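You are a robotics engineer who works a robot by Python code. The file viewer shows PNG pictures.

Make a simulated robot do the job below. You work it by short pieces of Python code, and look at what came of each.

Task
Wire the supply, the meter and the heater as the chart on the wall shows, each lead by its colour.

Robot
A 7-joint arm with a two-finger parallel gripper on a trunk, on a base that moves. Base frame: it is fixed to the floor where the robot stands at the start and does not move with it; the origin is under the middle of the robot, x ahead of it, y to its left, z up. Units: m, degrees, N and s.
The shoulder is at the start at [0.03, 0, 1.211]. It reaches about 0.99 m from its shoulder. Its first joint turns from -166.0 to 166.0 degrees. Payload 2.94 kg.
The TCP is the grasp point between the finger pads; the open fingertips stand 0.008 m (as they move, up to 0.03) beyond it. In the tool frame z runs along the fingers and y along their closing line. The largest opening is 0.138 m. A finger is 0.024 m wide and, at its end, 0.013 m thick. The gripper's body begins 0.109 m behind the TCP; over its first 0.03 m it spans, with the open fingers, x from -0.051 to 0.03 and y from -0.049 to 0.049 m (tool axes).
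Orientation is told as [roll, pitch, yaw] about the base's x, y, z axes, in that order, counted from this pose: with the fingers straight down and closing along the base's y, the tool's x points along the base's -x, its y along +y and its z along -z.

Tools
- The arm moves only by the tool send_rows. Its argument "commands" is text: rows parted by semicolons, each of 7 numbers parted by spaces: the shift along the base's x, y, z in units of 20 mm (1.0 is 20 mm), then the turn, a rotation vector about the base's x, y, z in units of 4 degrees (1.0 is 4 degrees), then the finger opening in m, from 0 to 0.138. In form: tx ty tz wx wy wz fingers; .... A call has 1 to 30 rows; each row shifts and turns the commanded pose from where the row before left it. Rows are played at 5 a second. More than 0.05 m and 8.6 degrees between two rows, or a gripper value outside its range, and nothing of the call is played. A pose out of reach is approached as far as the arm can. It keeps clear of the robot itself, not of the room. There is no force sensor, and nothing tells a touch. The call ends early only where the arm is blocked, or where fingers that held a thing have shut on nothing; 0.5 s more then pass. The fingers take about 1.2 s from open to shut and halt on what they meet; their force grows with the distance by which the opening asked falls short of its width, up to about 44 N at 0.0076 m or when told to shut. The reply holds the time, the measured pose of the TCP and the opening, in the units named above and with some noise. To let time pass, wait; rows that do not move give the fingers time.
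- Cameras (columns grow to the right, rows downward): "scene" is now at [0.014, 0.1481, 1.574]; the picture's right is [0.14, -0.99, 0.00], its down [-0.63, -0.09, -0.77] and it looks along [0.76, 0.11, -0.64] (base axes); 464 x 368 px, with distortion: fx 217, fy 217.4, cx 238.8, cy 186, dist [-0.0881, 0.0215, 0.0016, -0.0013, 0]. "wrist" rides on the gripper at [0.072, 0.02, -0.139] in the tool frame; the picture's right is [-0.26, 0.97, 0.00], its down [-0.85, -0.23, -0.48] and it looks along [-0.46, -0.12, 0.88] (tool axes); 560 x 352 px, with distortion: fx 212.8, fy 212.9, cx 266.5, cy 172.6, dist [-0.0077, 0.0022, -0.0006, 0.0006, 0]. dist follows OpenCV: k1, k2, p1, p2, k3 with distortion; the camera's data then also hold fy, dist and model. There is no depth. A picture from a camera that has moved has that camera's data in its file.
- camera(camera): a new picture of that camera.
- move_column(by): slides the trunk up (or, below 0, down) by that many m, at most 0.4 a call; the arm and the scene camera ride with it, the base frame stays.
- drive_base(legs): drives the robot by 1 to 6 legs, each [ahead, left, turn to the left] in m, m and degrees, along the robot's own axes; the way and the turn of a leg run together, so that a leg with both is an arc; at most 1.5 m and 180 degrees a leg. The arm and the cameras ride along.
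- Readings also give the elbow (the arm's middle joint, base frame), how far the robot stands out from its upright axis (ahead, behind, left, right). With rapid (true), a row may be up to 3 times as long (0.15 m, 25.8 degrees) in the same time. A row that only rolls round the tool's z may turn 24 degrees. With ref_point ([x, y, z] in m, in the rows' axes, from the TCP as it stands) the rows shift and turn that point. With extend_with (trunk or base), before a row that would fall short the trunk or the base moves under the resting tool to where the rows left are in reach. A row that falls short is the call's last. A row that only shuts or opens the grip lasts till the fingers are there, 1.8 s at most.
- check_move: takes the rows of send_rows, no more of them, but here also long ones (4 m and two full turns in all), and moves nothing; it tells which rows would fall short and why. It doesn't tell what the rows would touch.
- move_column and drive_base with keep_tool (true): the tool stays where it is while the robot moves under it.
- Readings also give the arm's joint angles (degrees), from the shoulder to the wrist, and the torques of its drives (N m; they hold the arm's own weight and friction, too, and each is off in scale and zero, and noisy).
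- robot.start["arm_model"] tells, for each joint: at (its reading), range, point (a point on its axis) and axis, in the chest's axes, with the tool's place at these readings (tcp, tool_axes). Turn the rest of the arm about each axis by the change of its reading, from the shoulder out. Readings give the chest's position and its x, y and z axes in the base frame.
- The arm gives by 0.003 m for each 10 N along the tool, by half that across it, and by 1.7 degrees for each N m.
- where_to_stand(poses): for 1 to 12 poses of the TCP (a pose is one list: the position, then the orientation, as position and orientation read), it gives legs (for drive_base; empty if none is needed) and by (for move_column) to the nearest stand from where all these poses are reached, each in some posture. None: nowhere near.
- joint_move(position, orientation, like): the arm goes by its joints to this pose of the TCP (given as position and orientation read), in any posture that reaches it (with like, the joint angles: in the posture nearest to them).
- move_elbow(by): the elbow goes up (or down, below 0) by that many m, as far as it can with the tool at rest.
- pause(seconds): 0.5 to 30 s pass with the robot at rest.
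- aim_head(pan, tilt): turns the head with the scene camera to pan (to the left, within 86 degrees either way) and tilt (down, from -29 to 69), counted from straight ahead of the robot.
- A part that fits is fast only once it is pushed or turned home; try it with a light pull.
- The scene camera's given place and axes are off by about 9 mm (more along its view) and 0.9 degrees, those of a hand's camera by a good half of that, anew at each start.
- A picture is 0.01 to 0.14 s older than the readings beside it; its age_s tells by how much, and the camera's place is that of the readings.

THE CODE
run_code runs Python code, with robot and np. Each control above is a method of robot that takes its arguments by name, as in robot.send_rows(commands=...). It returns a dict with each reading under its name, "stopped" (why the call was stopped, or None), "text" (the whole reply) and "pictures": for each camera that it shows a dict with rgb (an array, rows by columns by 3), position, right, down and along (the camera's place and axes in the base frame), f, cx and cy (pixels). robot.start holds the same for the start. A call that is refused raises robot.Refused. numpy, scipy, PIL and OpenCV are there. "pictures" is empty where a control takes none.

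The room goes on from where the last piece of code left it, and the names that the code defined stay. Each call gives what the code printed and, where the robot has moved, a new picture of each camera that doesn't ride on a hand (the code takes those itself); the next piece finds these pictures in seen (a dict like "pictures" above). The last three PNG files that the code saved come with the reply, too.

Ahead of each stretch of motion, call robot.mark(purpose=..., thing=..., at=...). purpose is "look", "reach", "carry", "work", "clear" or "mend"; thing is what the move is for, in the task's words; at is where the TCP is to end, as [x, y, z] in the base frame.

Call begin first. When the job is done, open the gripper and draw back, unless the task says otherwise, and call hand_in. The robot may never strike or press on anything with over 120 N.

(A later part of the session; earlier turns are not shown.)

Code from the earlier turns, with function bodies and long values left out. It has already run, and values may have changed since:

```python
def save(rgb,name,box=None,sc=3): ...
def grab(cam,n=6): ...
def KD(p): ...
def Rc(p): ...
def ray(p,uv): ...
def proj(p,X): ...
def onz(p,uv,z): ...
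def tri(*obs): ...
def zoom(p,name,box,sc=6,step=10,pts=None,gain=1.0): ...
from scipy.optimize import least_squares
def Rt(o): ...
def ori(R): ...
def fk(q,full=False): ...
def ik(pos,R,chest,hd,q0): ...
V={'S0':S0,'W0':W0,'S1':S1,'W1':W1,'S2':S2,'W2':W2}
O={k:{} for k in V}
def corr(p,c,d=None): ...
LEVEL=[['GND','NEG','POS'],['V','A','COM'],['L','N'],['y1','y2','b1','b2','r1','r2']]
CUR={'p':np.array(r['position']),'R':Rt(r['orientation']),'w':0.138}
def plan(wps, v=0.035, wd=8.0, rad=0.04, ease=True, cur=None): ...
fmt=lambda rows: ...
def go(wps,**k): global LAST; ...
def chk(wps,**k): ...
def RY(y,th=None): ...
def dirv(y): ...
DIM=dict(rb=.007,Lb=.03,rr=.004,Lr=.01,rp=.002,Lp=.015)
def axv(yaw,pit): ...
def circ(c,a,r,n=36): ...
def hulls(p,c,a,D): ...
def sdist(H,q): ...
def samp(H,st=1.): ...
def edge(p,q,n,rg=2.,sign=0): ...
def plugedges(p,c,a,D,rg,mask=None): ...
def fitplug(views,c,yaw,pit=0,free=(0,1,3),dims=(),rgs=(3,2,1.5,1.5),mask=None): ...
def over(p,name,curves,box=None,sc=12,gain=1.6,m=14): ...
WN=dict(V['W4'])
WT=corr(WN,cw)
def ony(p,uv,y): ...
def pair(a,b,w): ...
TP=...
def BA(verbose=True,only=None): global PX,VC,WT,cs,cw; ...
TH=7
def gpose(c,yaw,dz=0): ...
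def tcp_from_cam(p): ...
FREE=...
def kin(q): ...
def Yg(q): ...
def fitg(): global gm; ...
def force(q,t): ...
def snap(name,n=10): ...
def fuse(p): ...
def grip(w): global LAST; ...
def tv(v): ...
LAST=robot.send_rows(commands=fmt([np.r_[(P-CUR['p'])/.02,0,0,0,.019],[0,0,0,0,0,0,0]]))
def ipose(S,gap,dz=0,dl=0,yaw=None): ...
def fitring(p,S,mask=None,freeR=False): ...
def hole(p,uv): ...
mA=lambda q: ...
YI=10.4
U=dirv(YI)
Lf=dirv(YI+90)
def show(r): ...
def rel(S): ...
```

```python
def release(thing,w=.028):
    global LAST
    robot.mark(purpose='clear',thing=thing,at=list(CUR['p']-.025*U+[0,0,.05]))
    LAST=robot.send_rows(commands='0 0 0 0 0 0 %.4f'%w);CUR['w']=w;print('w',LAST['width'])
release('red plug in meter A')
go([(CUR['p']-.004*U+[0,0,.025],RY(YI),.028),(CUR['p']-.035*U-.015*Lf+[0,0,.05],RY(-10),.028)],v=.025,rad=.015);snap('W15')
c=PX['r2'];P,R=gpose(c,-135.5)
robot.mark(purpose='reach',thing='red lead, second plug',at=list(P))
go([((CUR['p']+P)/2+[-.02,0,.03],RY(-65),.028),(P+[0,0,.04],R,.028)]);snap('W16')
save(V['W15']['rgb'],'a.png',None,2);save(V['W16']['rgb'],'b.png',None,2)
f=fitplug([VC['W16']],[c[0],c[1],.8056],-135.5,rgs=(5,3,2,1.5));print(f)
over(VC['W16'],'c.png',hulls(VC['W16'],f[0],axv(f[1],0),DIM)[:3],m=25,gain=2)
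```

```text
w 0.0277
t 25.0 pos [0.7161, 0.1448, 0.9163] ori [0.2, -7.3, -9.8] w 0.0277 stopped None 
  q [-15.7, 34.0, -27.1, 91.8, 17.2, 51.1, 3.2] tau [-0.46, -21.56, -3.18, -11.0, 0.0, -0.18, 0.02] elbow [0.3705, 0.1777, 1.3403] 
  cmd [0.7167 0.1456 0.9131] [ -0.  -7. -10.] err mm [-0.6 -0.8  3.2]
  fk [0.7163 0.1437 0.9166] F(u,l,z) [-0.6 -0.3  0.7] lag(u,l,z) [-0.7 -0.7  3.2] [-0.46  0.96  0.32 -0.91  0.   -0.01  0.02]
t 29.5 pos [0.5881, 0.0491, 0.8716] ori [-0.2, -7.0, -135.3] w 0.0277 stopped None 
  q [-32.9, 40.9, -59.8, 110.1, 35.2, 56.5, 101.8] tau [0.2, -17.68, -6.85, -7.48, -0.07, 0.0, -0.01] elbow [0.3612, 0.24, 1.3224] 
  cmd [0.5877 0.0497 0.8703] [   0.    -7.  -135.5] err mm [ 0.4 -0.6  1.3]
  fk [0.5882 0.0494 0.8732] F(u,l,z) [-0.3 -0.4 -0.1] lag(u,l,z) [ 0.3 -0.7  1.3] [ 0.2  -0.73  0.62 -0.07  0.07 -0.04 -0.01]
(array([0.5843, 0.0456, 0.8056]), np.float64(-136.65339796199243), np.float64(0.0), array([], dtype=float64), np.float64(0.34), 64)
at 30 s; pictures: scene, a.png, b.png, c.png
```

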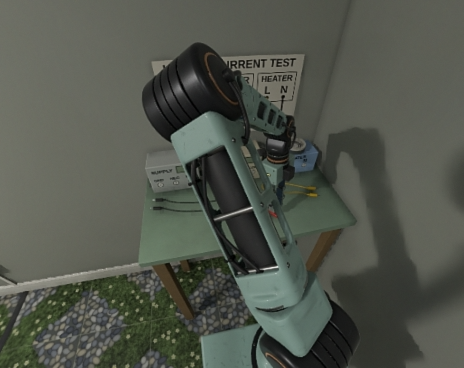

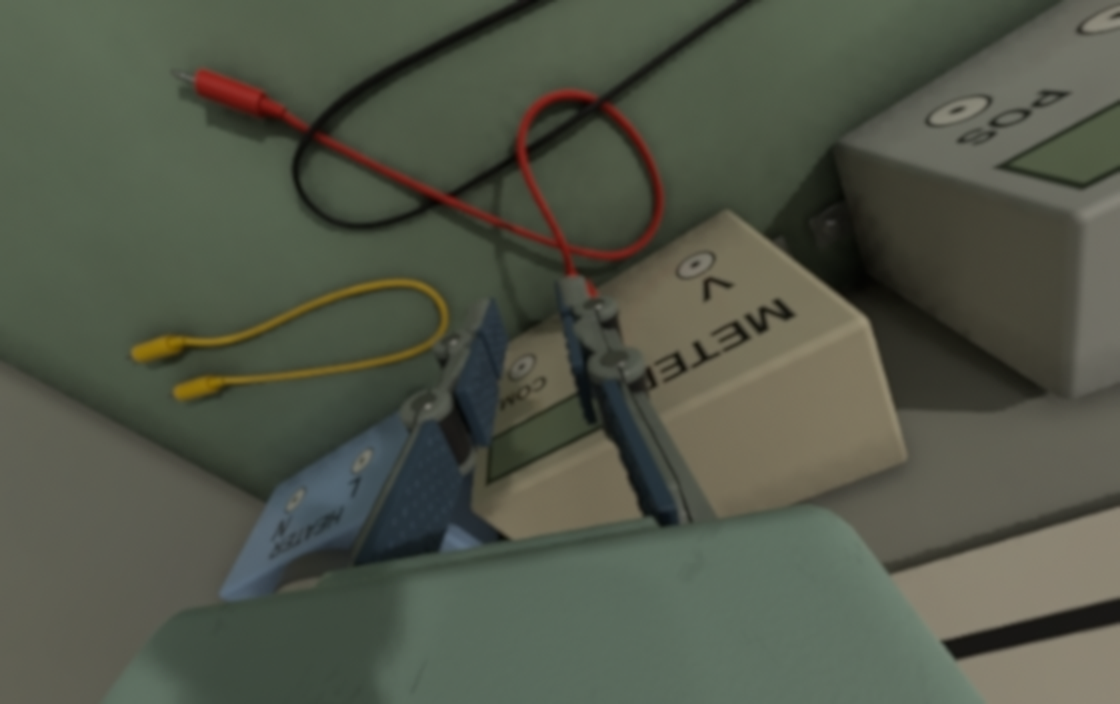

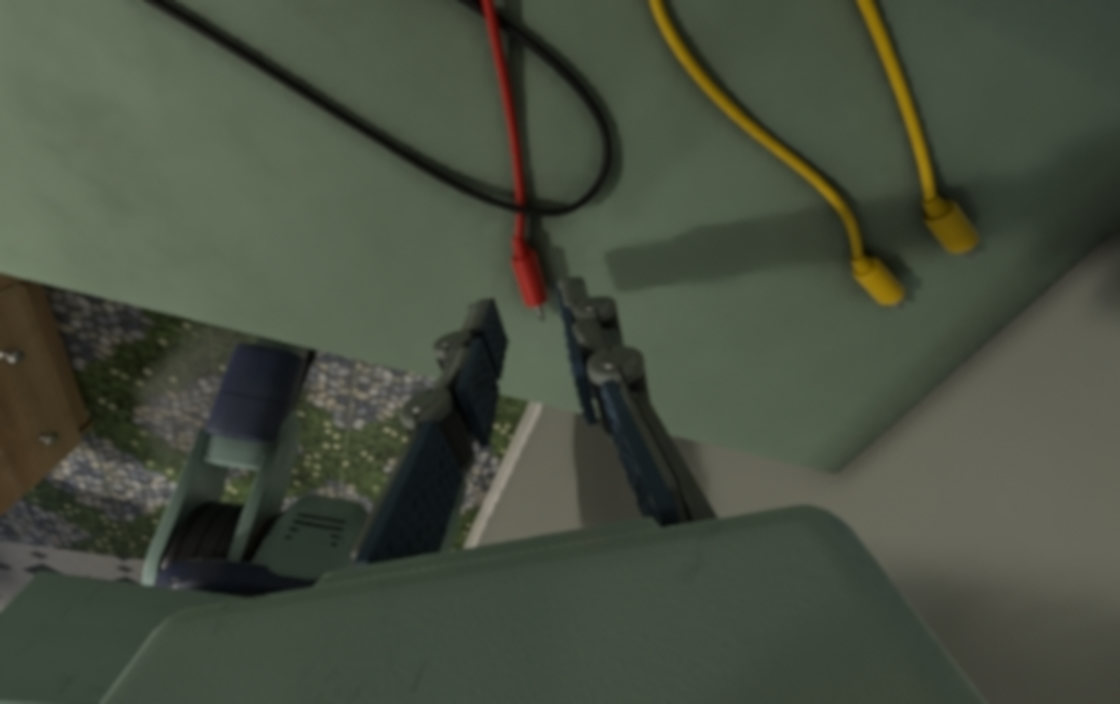

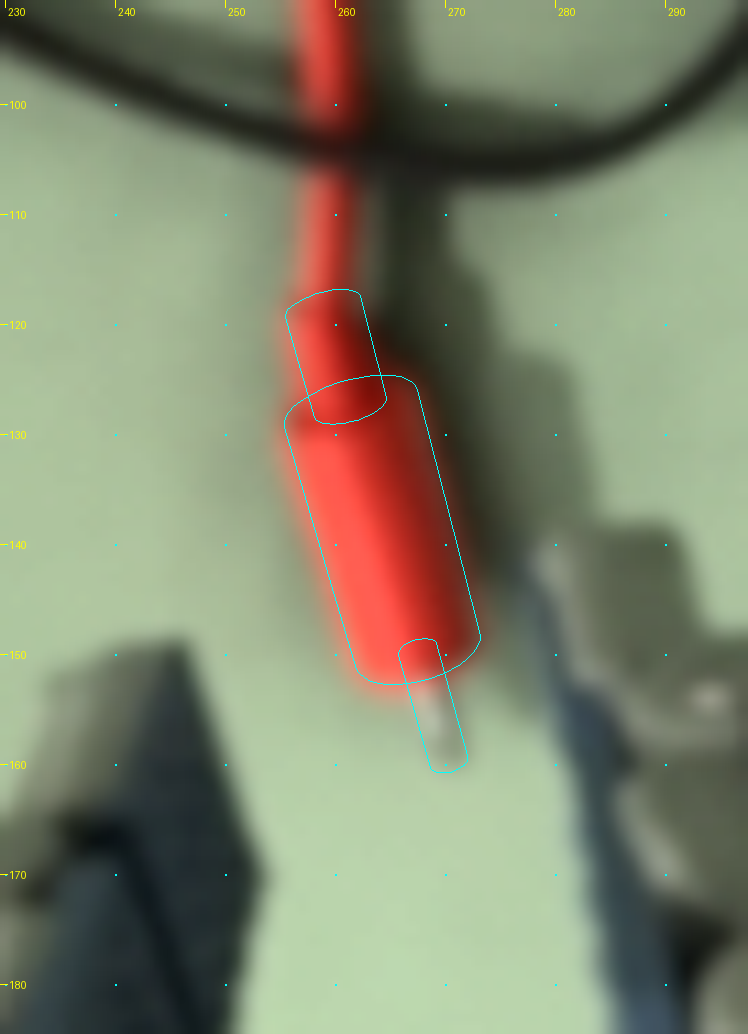

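```python
FREE.append((LAST['joint angles'],LAST['joint torques']));FREE.append(([-15.7,34.0,-27.1,91.8,17.2,51.1,3.2],[-0.46,-21.56,-3.18,-11.0,0.0,-0.18,0.02]));fitg()
def addsock(v,ks):
    for k in ks:
        f=fitring(VC[v],PX[k],freeR=True);h=hole(V[v],f[0]);O[v][k]=tuple(h if np.abs(h-f[0]).max()<1 else f[0]+[0,-.25]);print(v,k,f[1:],h-f[0])
addsock('W15',['POS','V','COM','L','N'])
for v in('W15','W16'):
    for k,y in(('y1',-98),('y2',-97)):
        f=fitplug([VC[v]],PX[k],y);O[v][k]=tuple(proj(VC[v],f[0]));print(v,k,f)
    f=fitplug([VC[v]],PX['r2'],-136);O[v]['r2b']=tuple(proj(VC[v],f[0]));print(v,f)
LEVEL[3].append('r2b');BA()
f=fitplug([VC['W15'],VC['W16']],PX['r2b'],-136,free=(0,1,2,3,4),dims=('rb','Lb','rr','Lr'));print(f)
over(VC['W15'],'a.png',hulls(VC['W15'],PX['r2b'],axv(-136,0),DIM)[:3],m=15,gain=2)
```

```text
W15 POS (array([-1.45,  1.26, 10.51]), np.float64(0.15), 107) [ 0.1  -0.45]
W15 V (array([-1.02,  1.04, 10.47]), np.float64(0.1), 71) [-0.1 -0.3]
W15 COM (array([-0.55,  1.09, 10.38]), np.float64(0.15), 56) [-0.3  -0.05]
W15 L (array([-0.21,  0.31, 12.1 ]), np.float64(0.37), 51) [-0.6 -0.1]
W15 N (array([-1.14,  1.13, 12.91]), np.float64(0.26), 42) [-2. -2.]
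W15 y1 (array([ 0.6757, -0.1206,  0.8055]), np.float64(-99.09799041250419), np.float64(0.0), array([], dtype=float64), np.float64(0.2), 47)
W15 y2 (array([ 0.7133, -0.1253,  0.8054]), np.float64(-99.38127387458925), np.float64(0.0), array([], dtype=float64), np.float64(0.17), 43)
W15 (array([0.5851, 0.0465, 0.8055]), np.float64(-135.71110402372702), np.float64(0.0), array([], dtype=float64), np.float64(0.32), 84)
W16 y1 (array([ 0.6742, -0.122 ,  0.8055]), np.float64(-98.29964274055342), np.float64(0.0), array([], dtype=float64), np.float64(0.22), 57)
W16 y2 (array([ 0.7119, -0.1272,  0.8054]), np.float64(-98.83426045821834), np.float64(0.0), array([], dtype=float64), np.float64(0.3), 61)
W16 (array([0.5843, 0.0457, 0.8055]), np.float64(-136.83521852113896), np.float64(0.0), array([], dtype=float64), np.float64(0.34), 64)
cw [ 0.0032  0.0014 -0.0105  0.0026 -0.0081 -0.0008] sd [0.0004 0.0005 0.0006 0.0018 0.0017 0.0021] 
cs [ 0.0093 -0.0032 -0.0149  0.0014  0.0027 -0.0071] cam in tool [ 0.0752  0.0237 -0.1492] [ 0.252   0.2682 -1.219  -0.3467 -0.0938  0.343  -0.0748  0.7899]
S0 rms 0.24 max 0.58 b1 [-0.001   0.      0.0014 -0.0007 -0.0007 -0.0002]
W0 rms 0.29 max 0.61 b1 [-0.0004 -0.     -0.0001  0.0012 -0.0007  0.0005]
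S1 rms 0.27 max 0.68 y2 [ 0.0001 -0.0001 -0.0001  0.0008 -0.0006  0.0001]
W1 rms 0.41 max 0.72 b1 [ 0.      0.0001 -0.0003  0.0008  0.001  -0.0011]
S2 rms 0.22 max 0.70 r2 [ 0.0001 -0.     -0.0002 -0.0006  0.001   0.0001]
W2 rms 0.26 max 0.45 b1 [-0.0001  0.0001  0.0002  0.0002 -0.0006  0.0006]
W3 rms 0.38 max 0.70 y2 [ 0.     -0.0001 -0.0002 -0.0002 -0.0001  0.0002]
W4 rms 0.26 max 0.35 y2 [ 0.0001  0.0001  0.0003 -0.0004 -0.0003  0.0005]
W5 rms 0.24 max 0.34 r1 [ 0.0003 -0.0001 -0.0002  0.0003 -0.0004  0.0006]
W6 rms 0.20 max 0.25 r1 [ 0.0001 -0.0002  0.     -0.0002 -0.0001  0.0002]
W8 rms 0.11 max 0.16 L [-0.0002 -0.0001  0.0001 -0.0009 -0.0001 -0.0009]
W15 rms 0.39 max 0.74 y2 [-0.0002  0.0003 -0.     -0.0004  0.0011  0.    ]
W16 rms 0.21 max 0.31 y1 [-0.0001 -0.      0.0001 -0.0003  0.0002 -0.0002]
A [0.7698 0.1697 0.8369] [0.0008 0.0005 0.0011]
COM [0.7807 0.1103 0.8369] [0.0007 0.0005 0.001 ]
GND [0.7142 0.4764 0.8359] [0.0011 0.001  0.0011]
L [ 0.807  -0.0376  0.838 ] [0.0007 0.0007 0.0009]
N [ 0.8216 -0.1165  0.838 ] [0.0008 0.0008 0.0009]
NEG [0.7249 0.4172 0.836 ] [0.0009 0.0009 0.0011]
POS [0.736  0.3581 0.8359] [0.0008 0.0008 0.0011]
V [0.7589 0.2289 0.8369] [0.0007 0.0005 0.0011]
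b1 [0.6242 0.4793 0.8046] [0.0012 0.0013 0.0011]
b2 [0.6654 0.4793 0.8045] [0.0013 0.0013 0.0011]
chartA [0.869  0.1875 1.1033] [0.0021 0.0012 0.0013]
chartBL [0.827  0.4365 0.9661] [0.0018 0.0014 0.0014]
chartPOS [0.846  0.2973 1.105 ] [0.0019 0.0013 0.0012]
r1 [0.5556 0.0742 0.8043] [0.0004 0.0004 0.0009]
r2 [0.5835 0.0451 0.8043] [0.0004 0.0004 0.001 ]
r2b [0.5837 0.0455 0.8042] [0.0005 0.0006 0.0011]
tabFL [0.4147 0.4954 0.7892] [0.0016 0.0033 0.0034]
y1 [ 0.6743 -0.124   0.8042] [0.0007 0.0008 0.0009]
y2 [ 0.7122 -0.1288  0.804 ] [0.0007 0.0009 0.001 ]
(array([0.5835, 0.0454, 0.8035]), np.float64(-136.79345846033237), np.float64(7.614238051319945), array([6.1887e+00, 2.6644e+01, 2.7051e+00, 1.5905e+10]), np.float64(0.45), 361)
at 30 s; pictures: a.png
```

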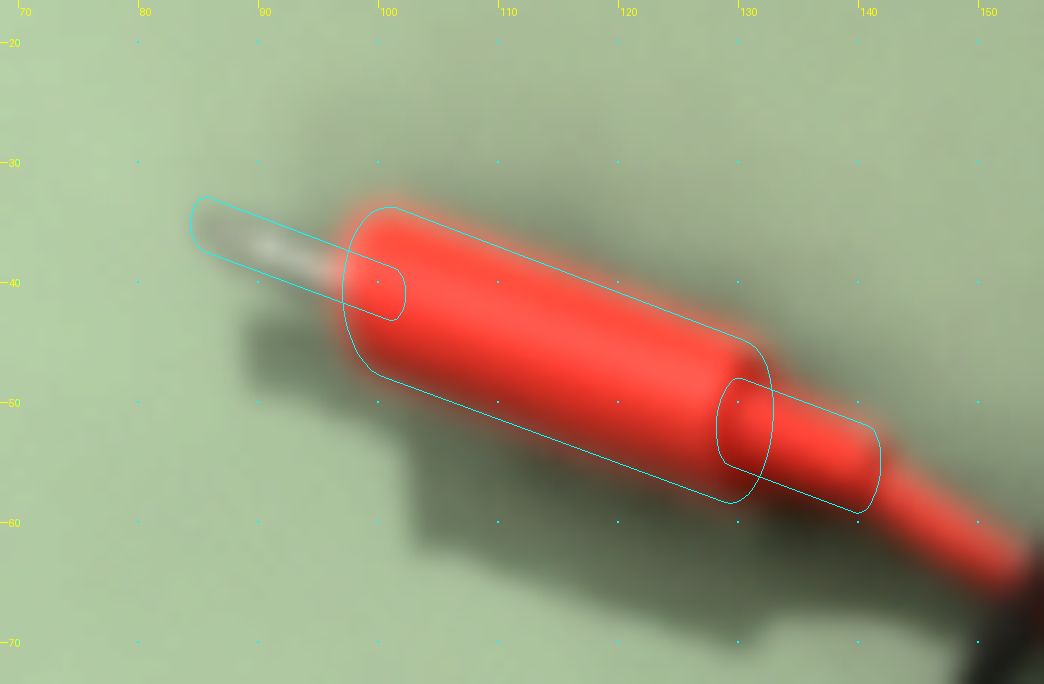

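```python
LEVEL=[['GND','NEG','POS','V','A','COM','L','N'],['y1','y2','b1','b2','r1','r2','r2b']]
BA(False);print(PX['r2b']);f=fitplug([VC['W16']],PX['r2b'],-136);print(f)
ZP=.8049
P,R=gpose((f[0]+PX['r2b'])/2,-136)
go([(P+[0,0,.008],R,.023),(P,R,.021)],v=.016);snap('W17',6)
grip(0);snap('W18',6)
zoom(V['W17'],'a.png',(235,115,305,205),10,gain=2);zoom(V['W18'],'b.png',(235,115,305,205),10,gain=2)
```

```text
cw [ 0.0019 -0.0012 -0.002   0.0061 -0.0027  0.0041] sd [0.0007 0.0009 0.0016 0.0022 0.0024 0.0033] 
cs [ 0.002  -0.0019 -0.0137 -0.0014  0.0042 -0.0039] cam in tool [ 0.0738  0.0221 -0.1405] [-3.8075  4.7018  3.3144  1.3983 -3.311   5.6111  4.3644  3.758 ]
A [0.7775 0.1724 0.8214] [0.0009 0.001  0.002 ]
COM [0.7881 0.1118 0.8215] [0.0009 0.001  0.002 ]
GND [0.7227 0.487  0.8214] [0.0018 0.0015 0.002 ]
L [ 0.8145 -0.0384  0.8216] [0.0011 0.0011 0.002 ]
N [ 0.8286 -0.1177  0.8216] [0.0013 0.0012 0.002 ]
NEG [0.7325 0.4267 0.8216] [0.0015 0.0014 0.002 ]
POS [0.7436 0.3662 0.8214] [0.0013 0.0013 0.002 ]
V [0.7669 0.2332 0.8214] [0.001 0.001 0.002]
[0.5888 0.0523 0.8057]
(array([0.5874, 0.05  , 0.8057]), np.float64(-136.02697461621042), np.float64(0.0), array([], dtype=float64), np.float64(0.2), 66)
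t 30.7 pos [0.5914, 0.0552, 0.8306] ori [-0.1, -7.2, -135.8] w 0.0224 stopped None 
  q [-30.3, 45.2, -55.3, 110.3, 39.2, 52.6, 101.1] tau [-0.94, -19.02, -7.06, -6.42, 0.0, -0.05, -0.03] elbow [0.3767, 0.2415, 1.2995] 
  cmd [0.5924 0.0553 0.8292] [   0.   -7. -136.] err mm [-1.  -0.1  1.4]
  fk [0.5916 0.0547 0.8308] F(u,l,z) [-0.5 -0.7  0. ] lag(u,l,z) [-1.   0.1  1.4] [-0.94 -0.83  0.64  0.21  0.08 -0.07 -0.03]
t 31.5 pos [0.5914, 0.0553, 0.8307] ori [-0.1, -7.2, -135.8] w 0.0128 stopped None 
  q [-30.3, 45.1, -55.3, 110.3, 39.3, 52.6, 101.1] tau [-0.39, -18.27, -7.34, -6.86, -0.06, 0.05, 0.02] elbow [0.3767, 0.2415, 1.2995] 
  cmd [0.5924 0.0553 0.8292] [   0.   -7. -136.] err mm [-1.  -0.   1.5]
  fk [0.5922 0.0553 0.8313] F(u,l,z) [-0.2 -0.4  0. ] lag(u,l,z) [-1.   0.2  1.5] [-0.39 -0.09  0.35 -0.21  0.02  0.03  0.02]
at 32 s; pictures: scene, a.png, b.png
```

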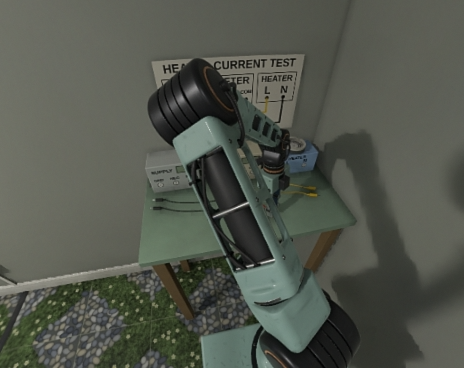

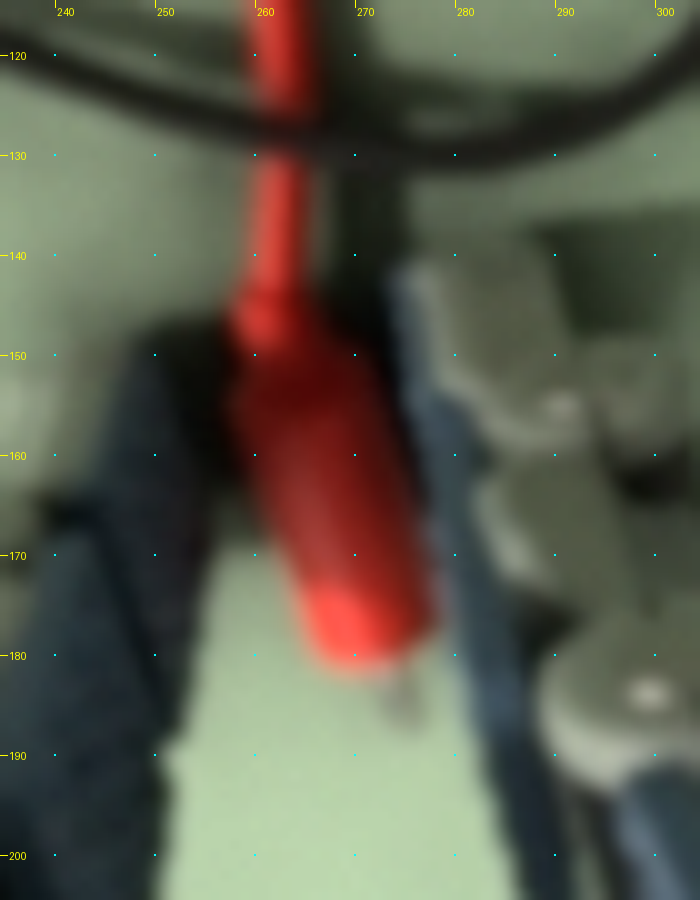

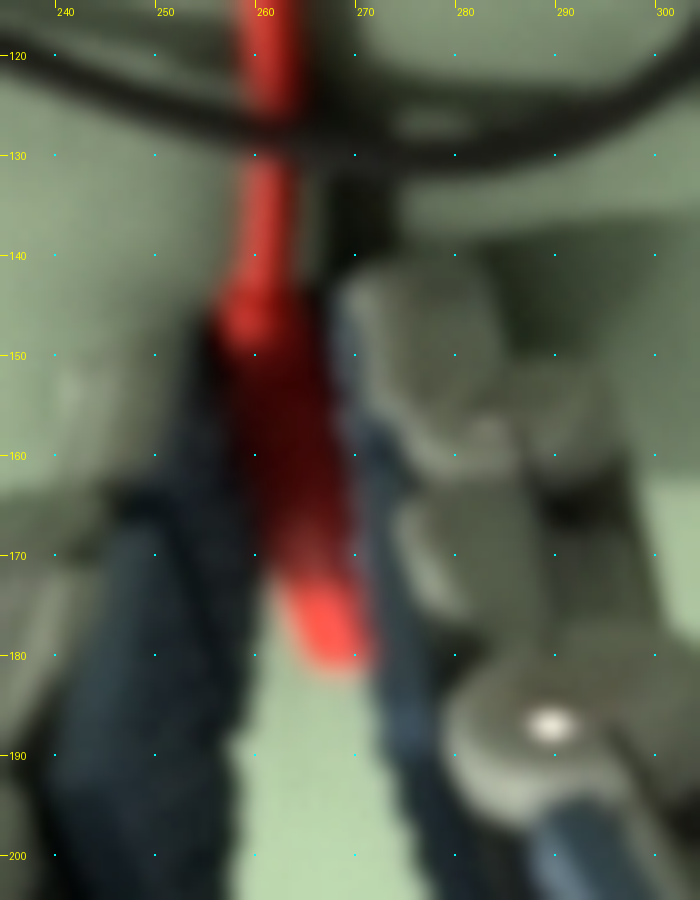

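```python
def BA(verbose=True):
    global cw,cs,PX,VC,WT
    vs=[v for v in V if O.get(v)];names=sorted({k for v in vs for k in O[v]});names=[k for k in names if sum(k in O[v] for v in vs)>1]
    vs=[v for v in vs if any(k in names for k in O[v])]
    a0=np.array([.0026,.0016,-.0098,.0027,-.0054,-.0002]);b0=np.array([.0106,-.0052,-.0143,-.0004,.0011,-.0063])
    X0=np.array([tri(*[(corr(V[v],a0 if v[0]=='W' else b0),O[v][k]) for v in vs if k in O[v]])[0] for k in names]);n=len(vs)
    def unp(x): return x[:6],x[6:12],x[12:12+6*n].reshape(n,6),x[12+6*n:].reshape(-1,3)
    idx={v:[names.index(k) for k in O[v] if k in names] for v in vs};uv={v:np.array([O[v][k] for k in O[v] if k in names]) for v in vs}
    sg={v:np.array([.7 if k[0] in 'rybt' else (.15 if v[0]=='W' and int(v[1:])>2 else .3) for k in O[v] if k in names])[:,None] for v in vs}
    def f(x):
        a,b,d,X=unp(x);r=[a[:3]/np.array([.003,.003,.006]),a[3:]/.006,b[:3]/.008,b[3:]/.01]
        r.append(((proj(corr(WN,a),[t[1] for t in TP])-np.array([t[0] for t in TP]))/.7).ravel())
        for i,v in enumerate(vs):
            q=corr(V[v],a if v[0]=='W' else b,d[i]);r.append(((proj(q,X[idx[v]])-uv[v])/sg[v]).ravel())
            m=3 if v[1:]=='0' else (1.7 if v[0]=='S' or v in('W1','W2') else 1)
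            r+= [d[i,:3]/(.0005*m),d[i,3:]/(.0015*m)]
        for L in LEVEL:
            z=np.array([X[names.index(k),2] for k in L if k in names]);r.append((z-z.mean())/(.0007 if L[0][0]=='y' else .0002))
        return np.concatenate(r)
    res=least_squares(f,np.r_[a0,b0,np.zeros(6*n),X0.ravel()],method='lm',xtol=1e-6,ftol=1e-6)
    assert res.success and res.cost<len(res.fun),res.cost
    cw,cs,d,X=unp(res.x);PX=dict(zip(names,X))
    VC={v:corr(V[v],cw if v[0]=='W' else cs,d[vs.index(v)] if v in vs else None) for v in V};WT=corr(WN,cw)
    print('cost',round(res.cost,1),len(res.fun),'cw',cw,'cam in tool',WT['position'])
    if verbose:
        for i,v in enumerate(vs):
            e=np.linalg.norm(np.atleast_2d(proj(VC[v],X[idx[v]])-uv[v]),axis=1);print(v,'rms %.2f max %.2f'%(np.sqrt((e**2).mean()),e.max()),names[idx[v][e.argmax()]],d[i])
    for k,x in zip(names,X):
        if verbose or k.isupper():print(k,x)
BA()
def toolpose(v):
    p=VC[v];Rtool=Rc(p)@Rc(WT).T;return p['position']-Rtool@WT['position'],Rtool
AT=np.array([-np.cos(np.radians(TH)),0,np.sin(np.radians(TH))])
def held(v,bk,zg,name='a.png',pit=0,**k):
    T,Rtool=toolpose(v);a=Rtool@np.array([-np.cos(np.radians(TH-pit)),0,np.sin(np.radians(TH-pit))]);cc=T+Rtool@np.array([0,0,zg])+bk*a
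    if name:over(VC[v],name,hulls(VC[v],cc,a,DIM)[:3],m=16,gain=2.2,**k)
    return cc,a
for v,k in(('W6','r1'),('W17','r2b')):
    T,Rtool=toolpose(v);ct=Rtool.T@(PX[k]-T);bk=ct[0]/AT[0];print(v,ct,'bk',bk,'zg',ct[2]-bk*AT[2])
held('W18',bk,ct[2]-bk*AT[2]);held('W7',.003,.0265,'b.png')
```

```text
cost 34.3 355 cw [ 0.0028  0.0015 -0.0103  0.0031 -0.0069 -0.0002] cam in tool [ 0.0751  0.0233 -0.1491]
S0 rms 0.28 max 0.73 b1 [-0.0008  0.      0.0011 -0.0007 -0.0007 -0.0001]
W0 rms 0.31 max 0.70 b1 [-0.0002  0.0001 -0.0003  0.0011 -0.0003 -0.0001]
S1 rms 0.29 max 0.76 y2 [ 0.0001 -0.0001 -0.0001  0.0005 -0.0007 -0.0001]
W1 rms 0.44 max 0.77 b1 [ 0.0002  0.0001 -0.0005  0.0007  0.0012 -0.0019]
S2 rms 0.25 max 0.67 r2 [ 0.0001 -0.     -0.0001 -0.0003  0.0009  0.0002]
W2 rms 0.30 max 0.54 b1 [-0.0002  0.0002  0.0002  0.0001 -0.0009  0.0002]
W3 rms 0.42 max 0.80 y2 [-0.     -0.0001 -0.0001 -0.0002 -0.      0.0002]
W4 rms 0.29 max 0.39 y2 [ 0.0001  0.0001  0.0001 -0.0001 -0.0002  0.0004]
W5 rms 0.36 max 0.47 y1 [ 0.0003 -0.     -0.0002  0.0004 -0.0004  0.0005]
W6 rms 0.22 max 0.29 r1 [ 0.     -0.0001  0.     -0.0002 -0.      0.0001]
W8 rms 0.09 max 0.16 L [-0.0002 -0.0001  0.0004  0.0001 -0.0001 -0.001 ]
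W15 rms 0.55 max 1.10 y1 [-0.0001  0.0003 -0.0001 -0.0002  0.001   0.0003]
W16 rms 0.22 max 0.29 y1 [-0.      0.      0.     -0.0001  0.0001 -0.0001]
A [0.7695 0.1696 0.8374]
COM [0.7804 0.1104 0.8374]
GND [0.7138 0.4755 0.8374]
L [ 0.8072 -0.0377  0.8374]
N [ 0.8218 -0.1167  0.8374]
NEG [0.7245 0.4163 0.8374]
POS [0.7354 0.3571 0.8373]
V [0.7586 0.2288 0.8374]
b1 [0.6246 0.4797 0.8047]
b2 [0.6659 0.4796 0.8046]
chartA [0.8686 0.1869 1.1035]
chartBL [0.8266 0.4355 0.967 ]
chartPOS [0.8456 0.2965 1.1054]
r1 [0.5556 0.0744 0.8044]
r2 [0.5834 0.0453 0.8044]
r2b [0.5839 0.0458 0.8044]
tabFL [0.4148 0.4938 0.7916]
y1 [ 0.6743 -0.1237  0.8043]
y2 [ 0.7122 -0.1284  0.8041]
W6 [-0.0019 -0.0008  0.0261] bk 0.0019302800270569497 zg 0.025861851704661605
W17 [-0.0079  0.0017  0.0277] bk 0.007965643210643088 zg 0.026721036123711142
at 32 s; pictures: a.png, b.png
```

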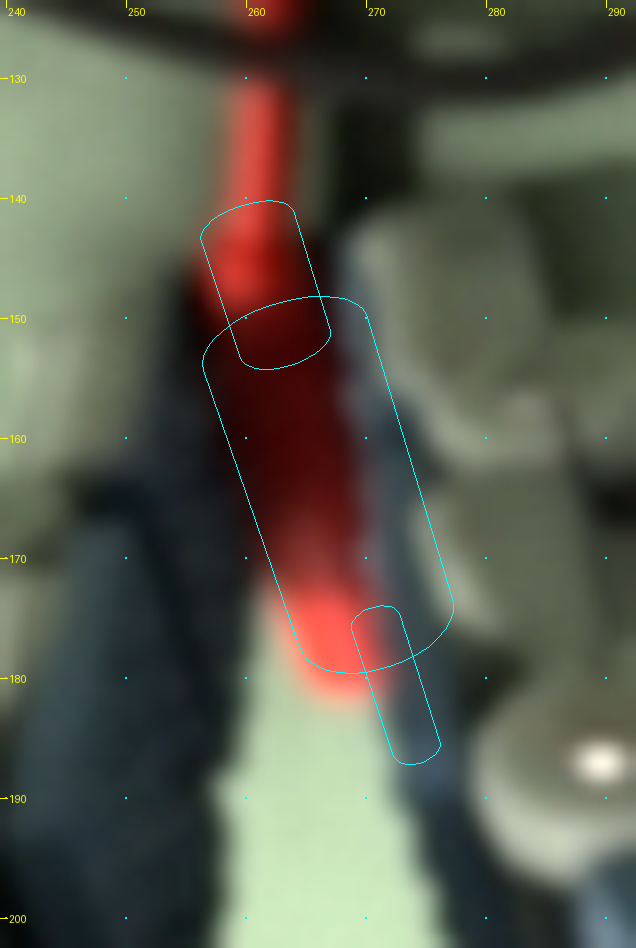

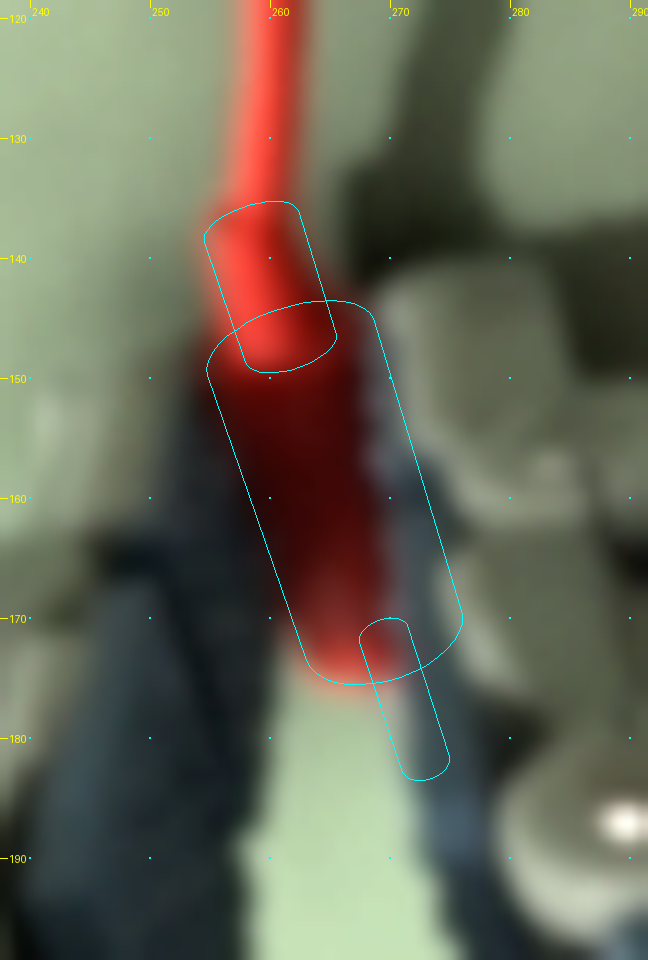

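```python
ZG=.026;ZP=.8034
def ipose(S,gap,bk,zg=None):
    R=RY(YI);G=PX[S]-(bk+.0133+.0133+gap)*U+.0004*Lf;return G-R@np.array([0,0,ZG if zg is None else zg]),R
bk=.0095
robot.mark(purpose='carry',thing='red lead, second plug, to supply POS',at=list(ipose('POS',0,bk)[0]))
p0=CUR['p']
go([(p0+[0.002,0.006,.04],RY(-122),0),([.60,.12,.89],RY(-70),0),([.615,.21,.89],RY(-25),0)],v=.02,rad=.03);snap('W19',6);snap('S19',6)
save(V['W19']['rgb'],'a.png',None,2);zoom(V['S19'],'b.png',(135,140,335,270),5,gain=1.4)
```

```text
t 35.2 pos [0.6144, 0.2097, 0.8903] ori [0.2, -7.0, -25.0] w 0.0128 stopped None 
  q [-34.9, 26.4, -34.0, 110.9, 15.2, 42.1, 28.4] tau [-0.44, -18.39, -2.87, -9.11, -0.01, -0.35, 0.03] elbow [0.2998, 0.2097, 1.3698] 
  cmd [0.615 0.21  0.89 ] [  0.  -7. -25.] err mm [-0.6 -0.3  0.3]
  fk [0.6151 0.2101 0.8923] F(u,l,z) [-0.8 -0.5  0. ] lag(u,l,z) [-0.6 -0.2  0.3] [-0.44 -0.48  0.44 -0.17  0.02 -0.26  0.03]
at 35 s; pictures: scene, a.png, b.png
```

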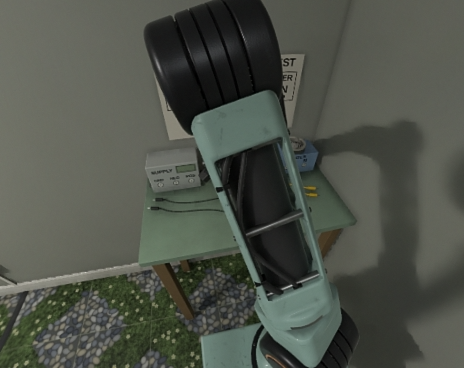

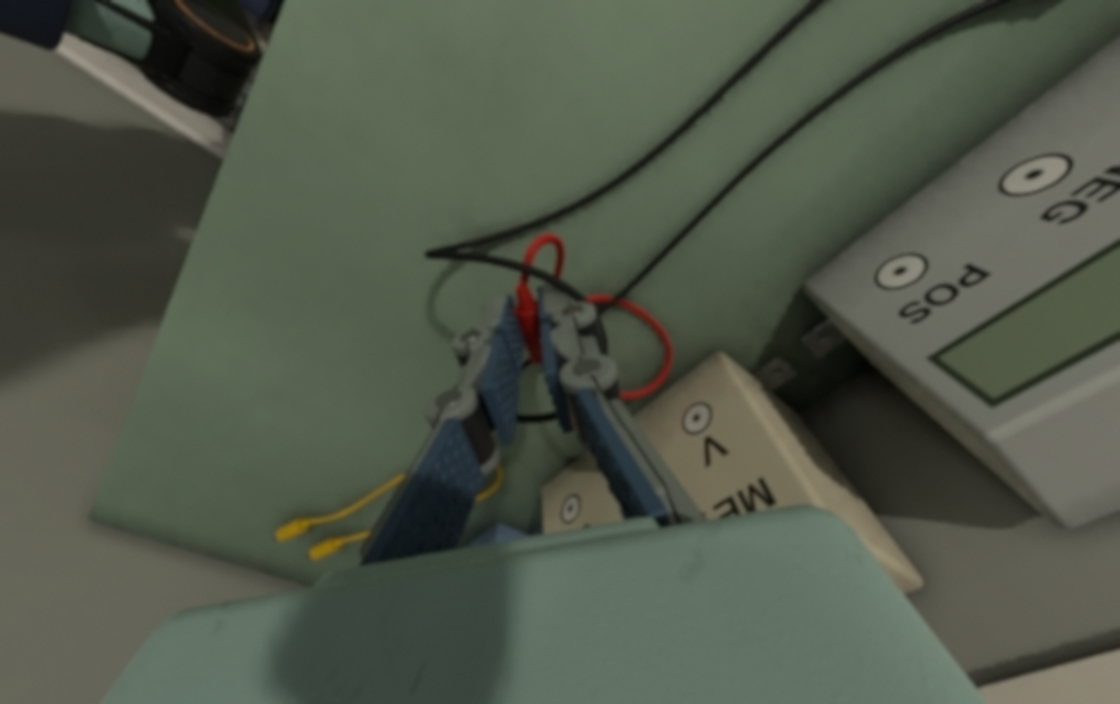

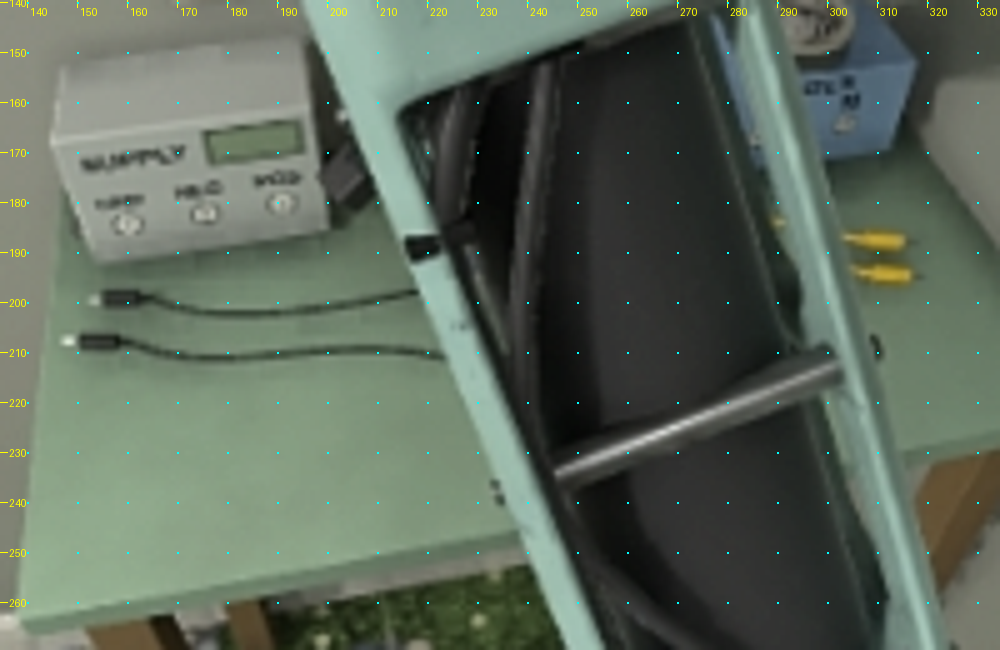

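```python
addsock('W19',['NEG','POS','V','COM'])
go([([.64,.29,.882],RY(-3),0)],v=.02);snap('W20',6);snap('S20',6)
save(V['W20']['rgb'],'a.png',None,2);zoom(V['S20'],'b.png',(135,140,335,270),5,gain=1.4)
```

```text
W19 NEG (array([-0.93, -0.91, 10.49]), np.float64(0.1), 125) [-0.05 -0.35]
W19 POS (array([-0.86, -0.92, 10.45]), np.float64(0.1), 96) [-0.05 -0.25]
W19 V (array([-0.91, -0.99, 10.44]), np.float64(0.05), 65) [-0.05 -0.2 ]
W19 COM (array([-1.12, -1.11, 10.37]), np.float64(0.1), 52) [-0.15 -0.2 ]
t 36.8 pos [0.6382, 0.2915, 0.8846] ori [0.0, -7.2, -3.0] w 0.0132 stopped None 
  q [-33.8, 31.2, -25.3, 102.2, 14.2, 43.3, 15.5] tau [-0.23, -21.24, -2.18, -9.79, 0.15, -0.46, -0.05] elbow [0.3225, 0.2289, 1.3505] 
  cmd [0.64  0.29  0.882] [-0. -7. -3.] err mm [-1.8  1.5  2.6]
  fk [0.6384 0.2913 0.8844] F(u,l,z) [-1.2 -1.2  0.2] lag(u,l,z) [-1.5  1.8  2.6] [-0.23 -0.41  0.85 -0.5   0.17 -0.36 -0.05]
at 37 s; pictures: scene, a.png, b.png
```

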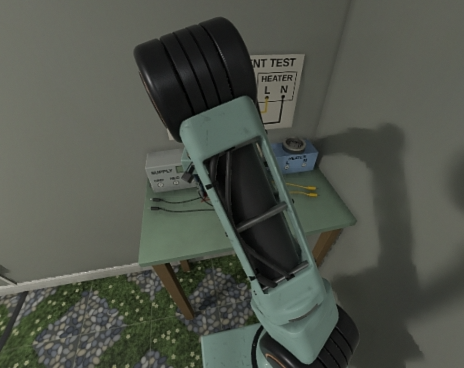

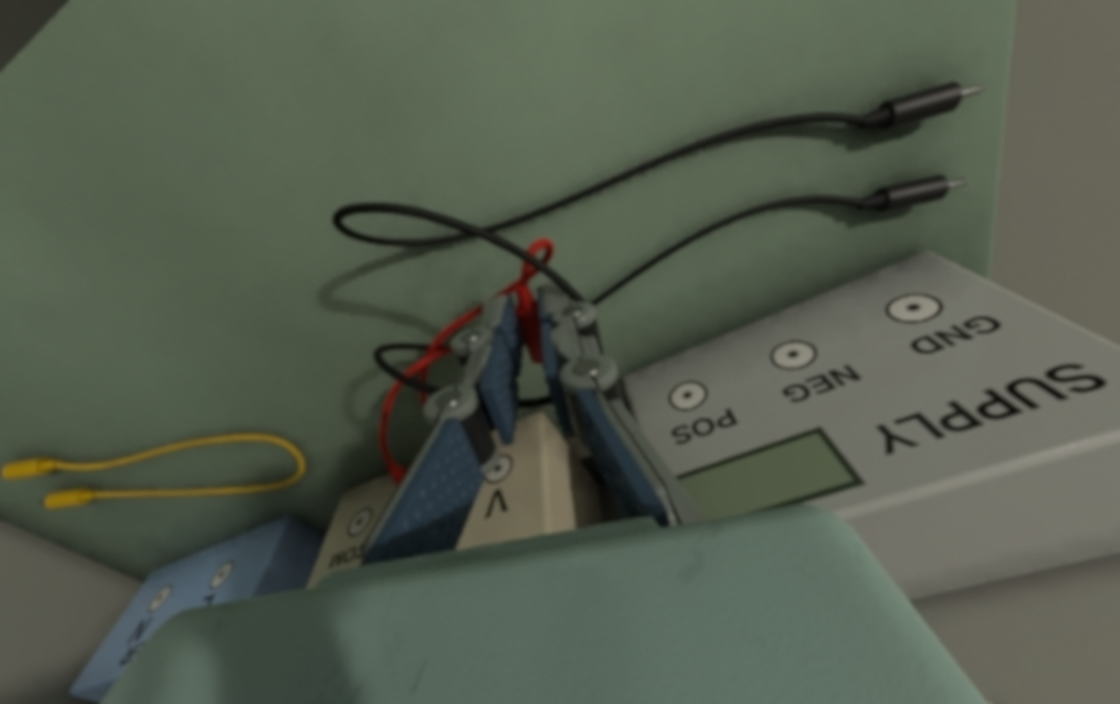

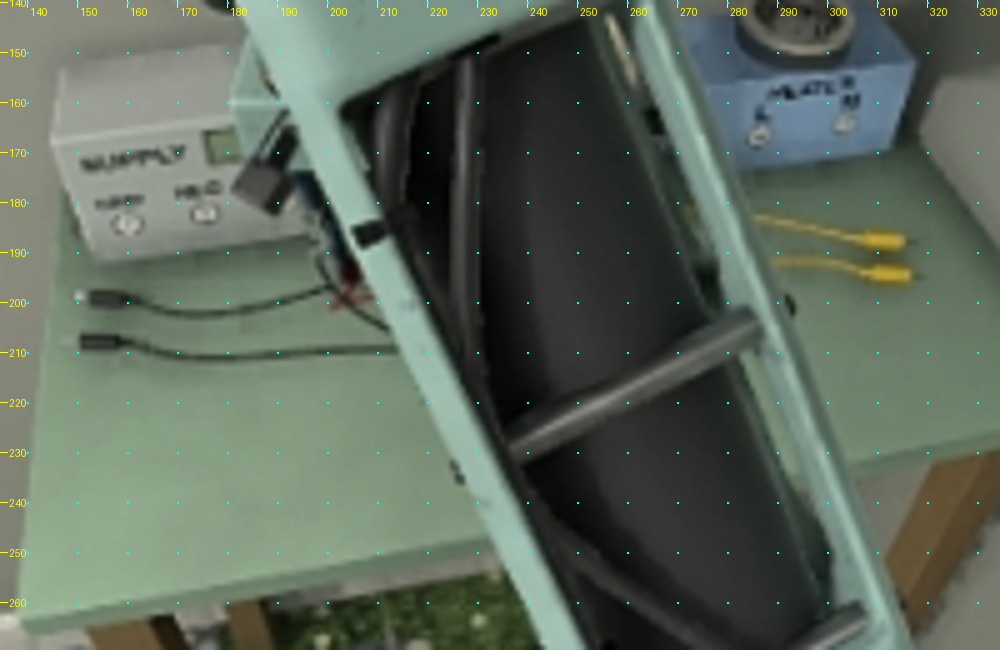

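```python
zoom(V['W20'],'a.png',(150,85,345,260),6,gain=2.2);zoom(V['W19'],'b.png',(195,95,355,240),7,gain=2.2);zoom(V['S20'],'c.png',(170,165,230,220),16,gain=2)
```

```text
at 37 s; pictures: a.png, b.png, c.png
```

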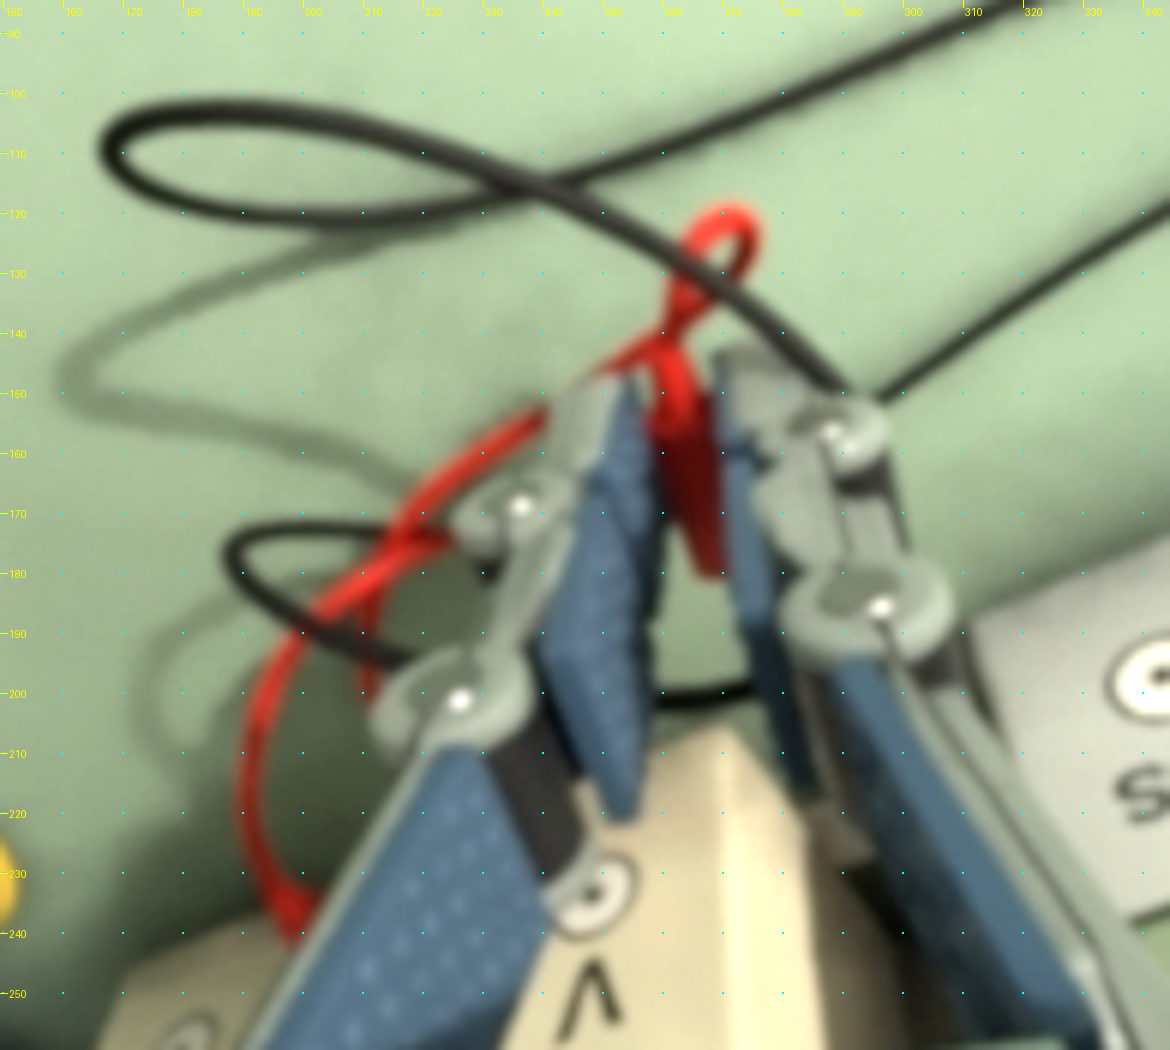

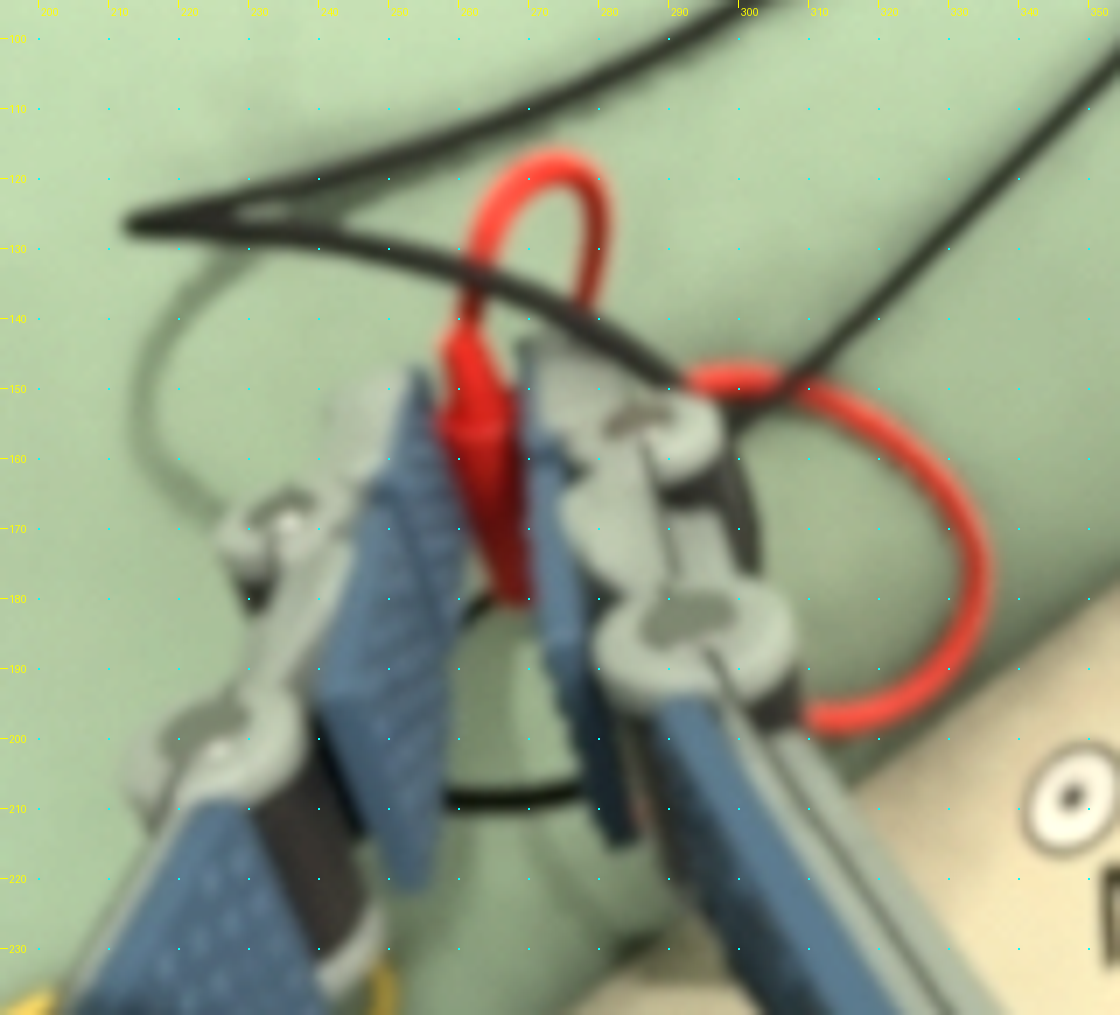

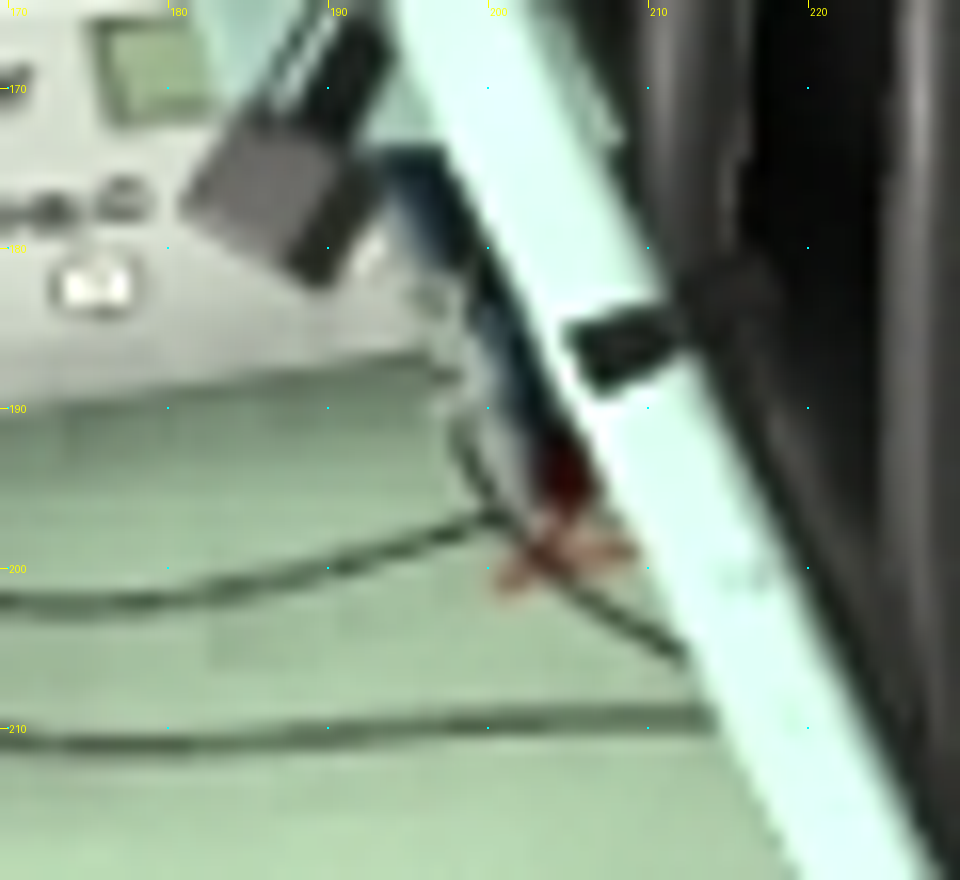

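```python
addsock('W20',['GND','NEG','POS','COM','L']);BA(False)
P,R=ipose('POS',.025,bk)
go([(P-.012*U-.008*Lf+[0,0,.008],RY(8),0),(P-[0,0,.0006],R,0)],v=.016,rad=.015);snap('W21');snap('S21',6)
save(V['W21']['rgb'],'a.png',None,2);zoom(V['S21'],'b.png',(135,140,335,270),5,gain=1.4)
cc,a=held('W21',bk,ZG,'c.png',box=(215,100,335,230))
```

```text
W20 GND (array([-0.27,  0.99, 10.52]), np.float64(0.15), 94) [ 0.2 -0.4]
W20 NEG (array([-0.32,  1.06, 10.52]), np.float64(0.06), 82) [ 0.  -0.3]
W20 POS (array([-0.08,  0.92, 10.55]), np.float64(0.1), 73) [-0.15 -0.2 ]
W20 COM (array([ 0.75,  0.54, 10.41]), np.float64(0.15), 55) [-0.3  -0.15]
W20 L (array([ 1.3 ,  1.12, 12.13]), np.float64(0.3), 52) [ 0.15 -0.8 ]
cost 37.9 385 cw [ 0.0029  0.0015 -0.0104  0.0027 -0.0071 -0.0008] cam in tool [ 0.0752  0.0235 -0.1491]
A [0.7693 0.1696 0.8375]
COM [0.7801 0.1103 0.8375]
GND [0.7134 0.4752 0.8374]
L [ 0.8071 -0.0377  0.8374]
N [ 0.8217 -0.1166  0.8375]
NEG [0.7243 0.4159 0.8375]
POS [0.7351 0.3568 0.8375]
V [0.7584 0.2287 0.8375]
t 38.5 pos [0.67, 0.3443, 0.8639] ori [0.0, -7.4, 10.1] w 0.0132 stopped None 
  q [-31.1, 38.5, -19.5, 91.8, 14.2, 45.0, 6.5] tau [-0.08, -23.37, -2.06, -10.66, 0.17, -0.47, -0.01] elbow [0.354, 0.2486, 1.32] 
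  cmd [0.6718 0.3456 0.8627] [-0.  -7.  10.4] err mm [-1.8 -1.3  1.2]
  fk [0.6699 0.3445 0.8649] F(u,l,z) [-1.6 -1.3  1. ] lag(u,l,z) [-2.  -0.9  1.2] [-0.08  0.43  0.79 -1.09  0.18 -0.36 -0.01]
at 39 s; pictures: scene, a.png, b.png, c.png
```

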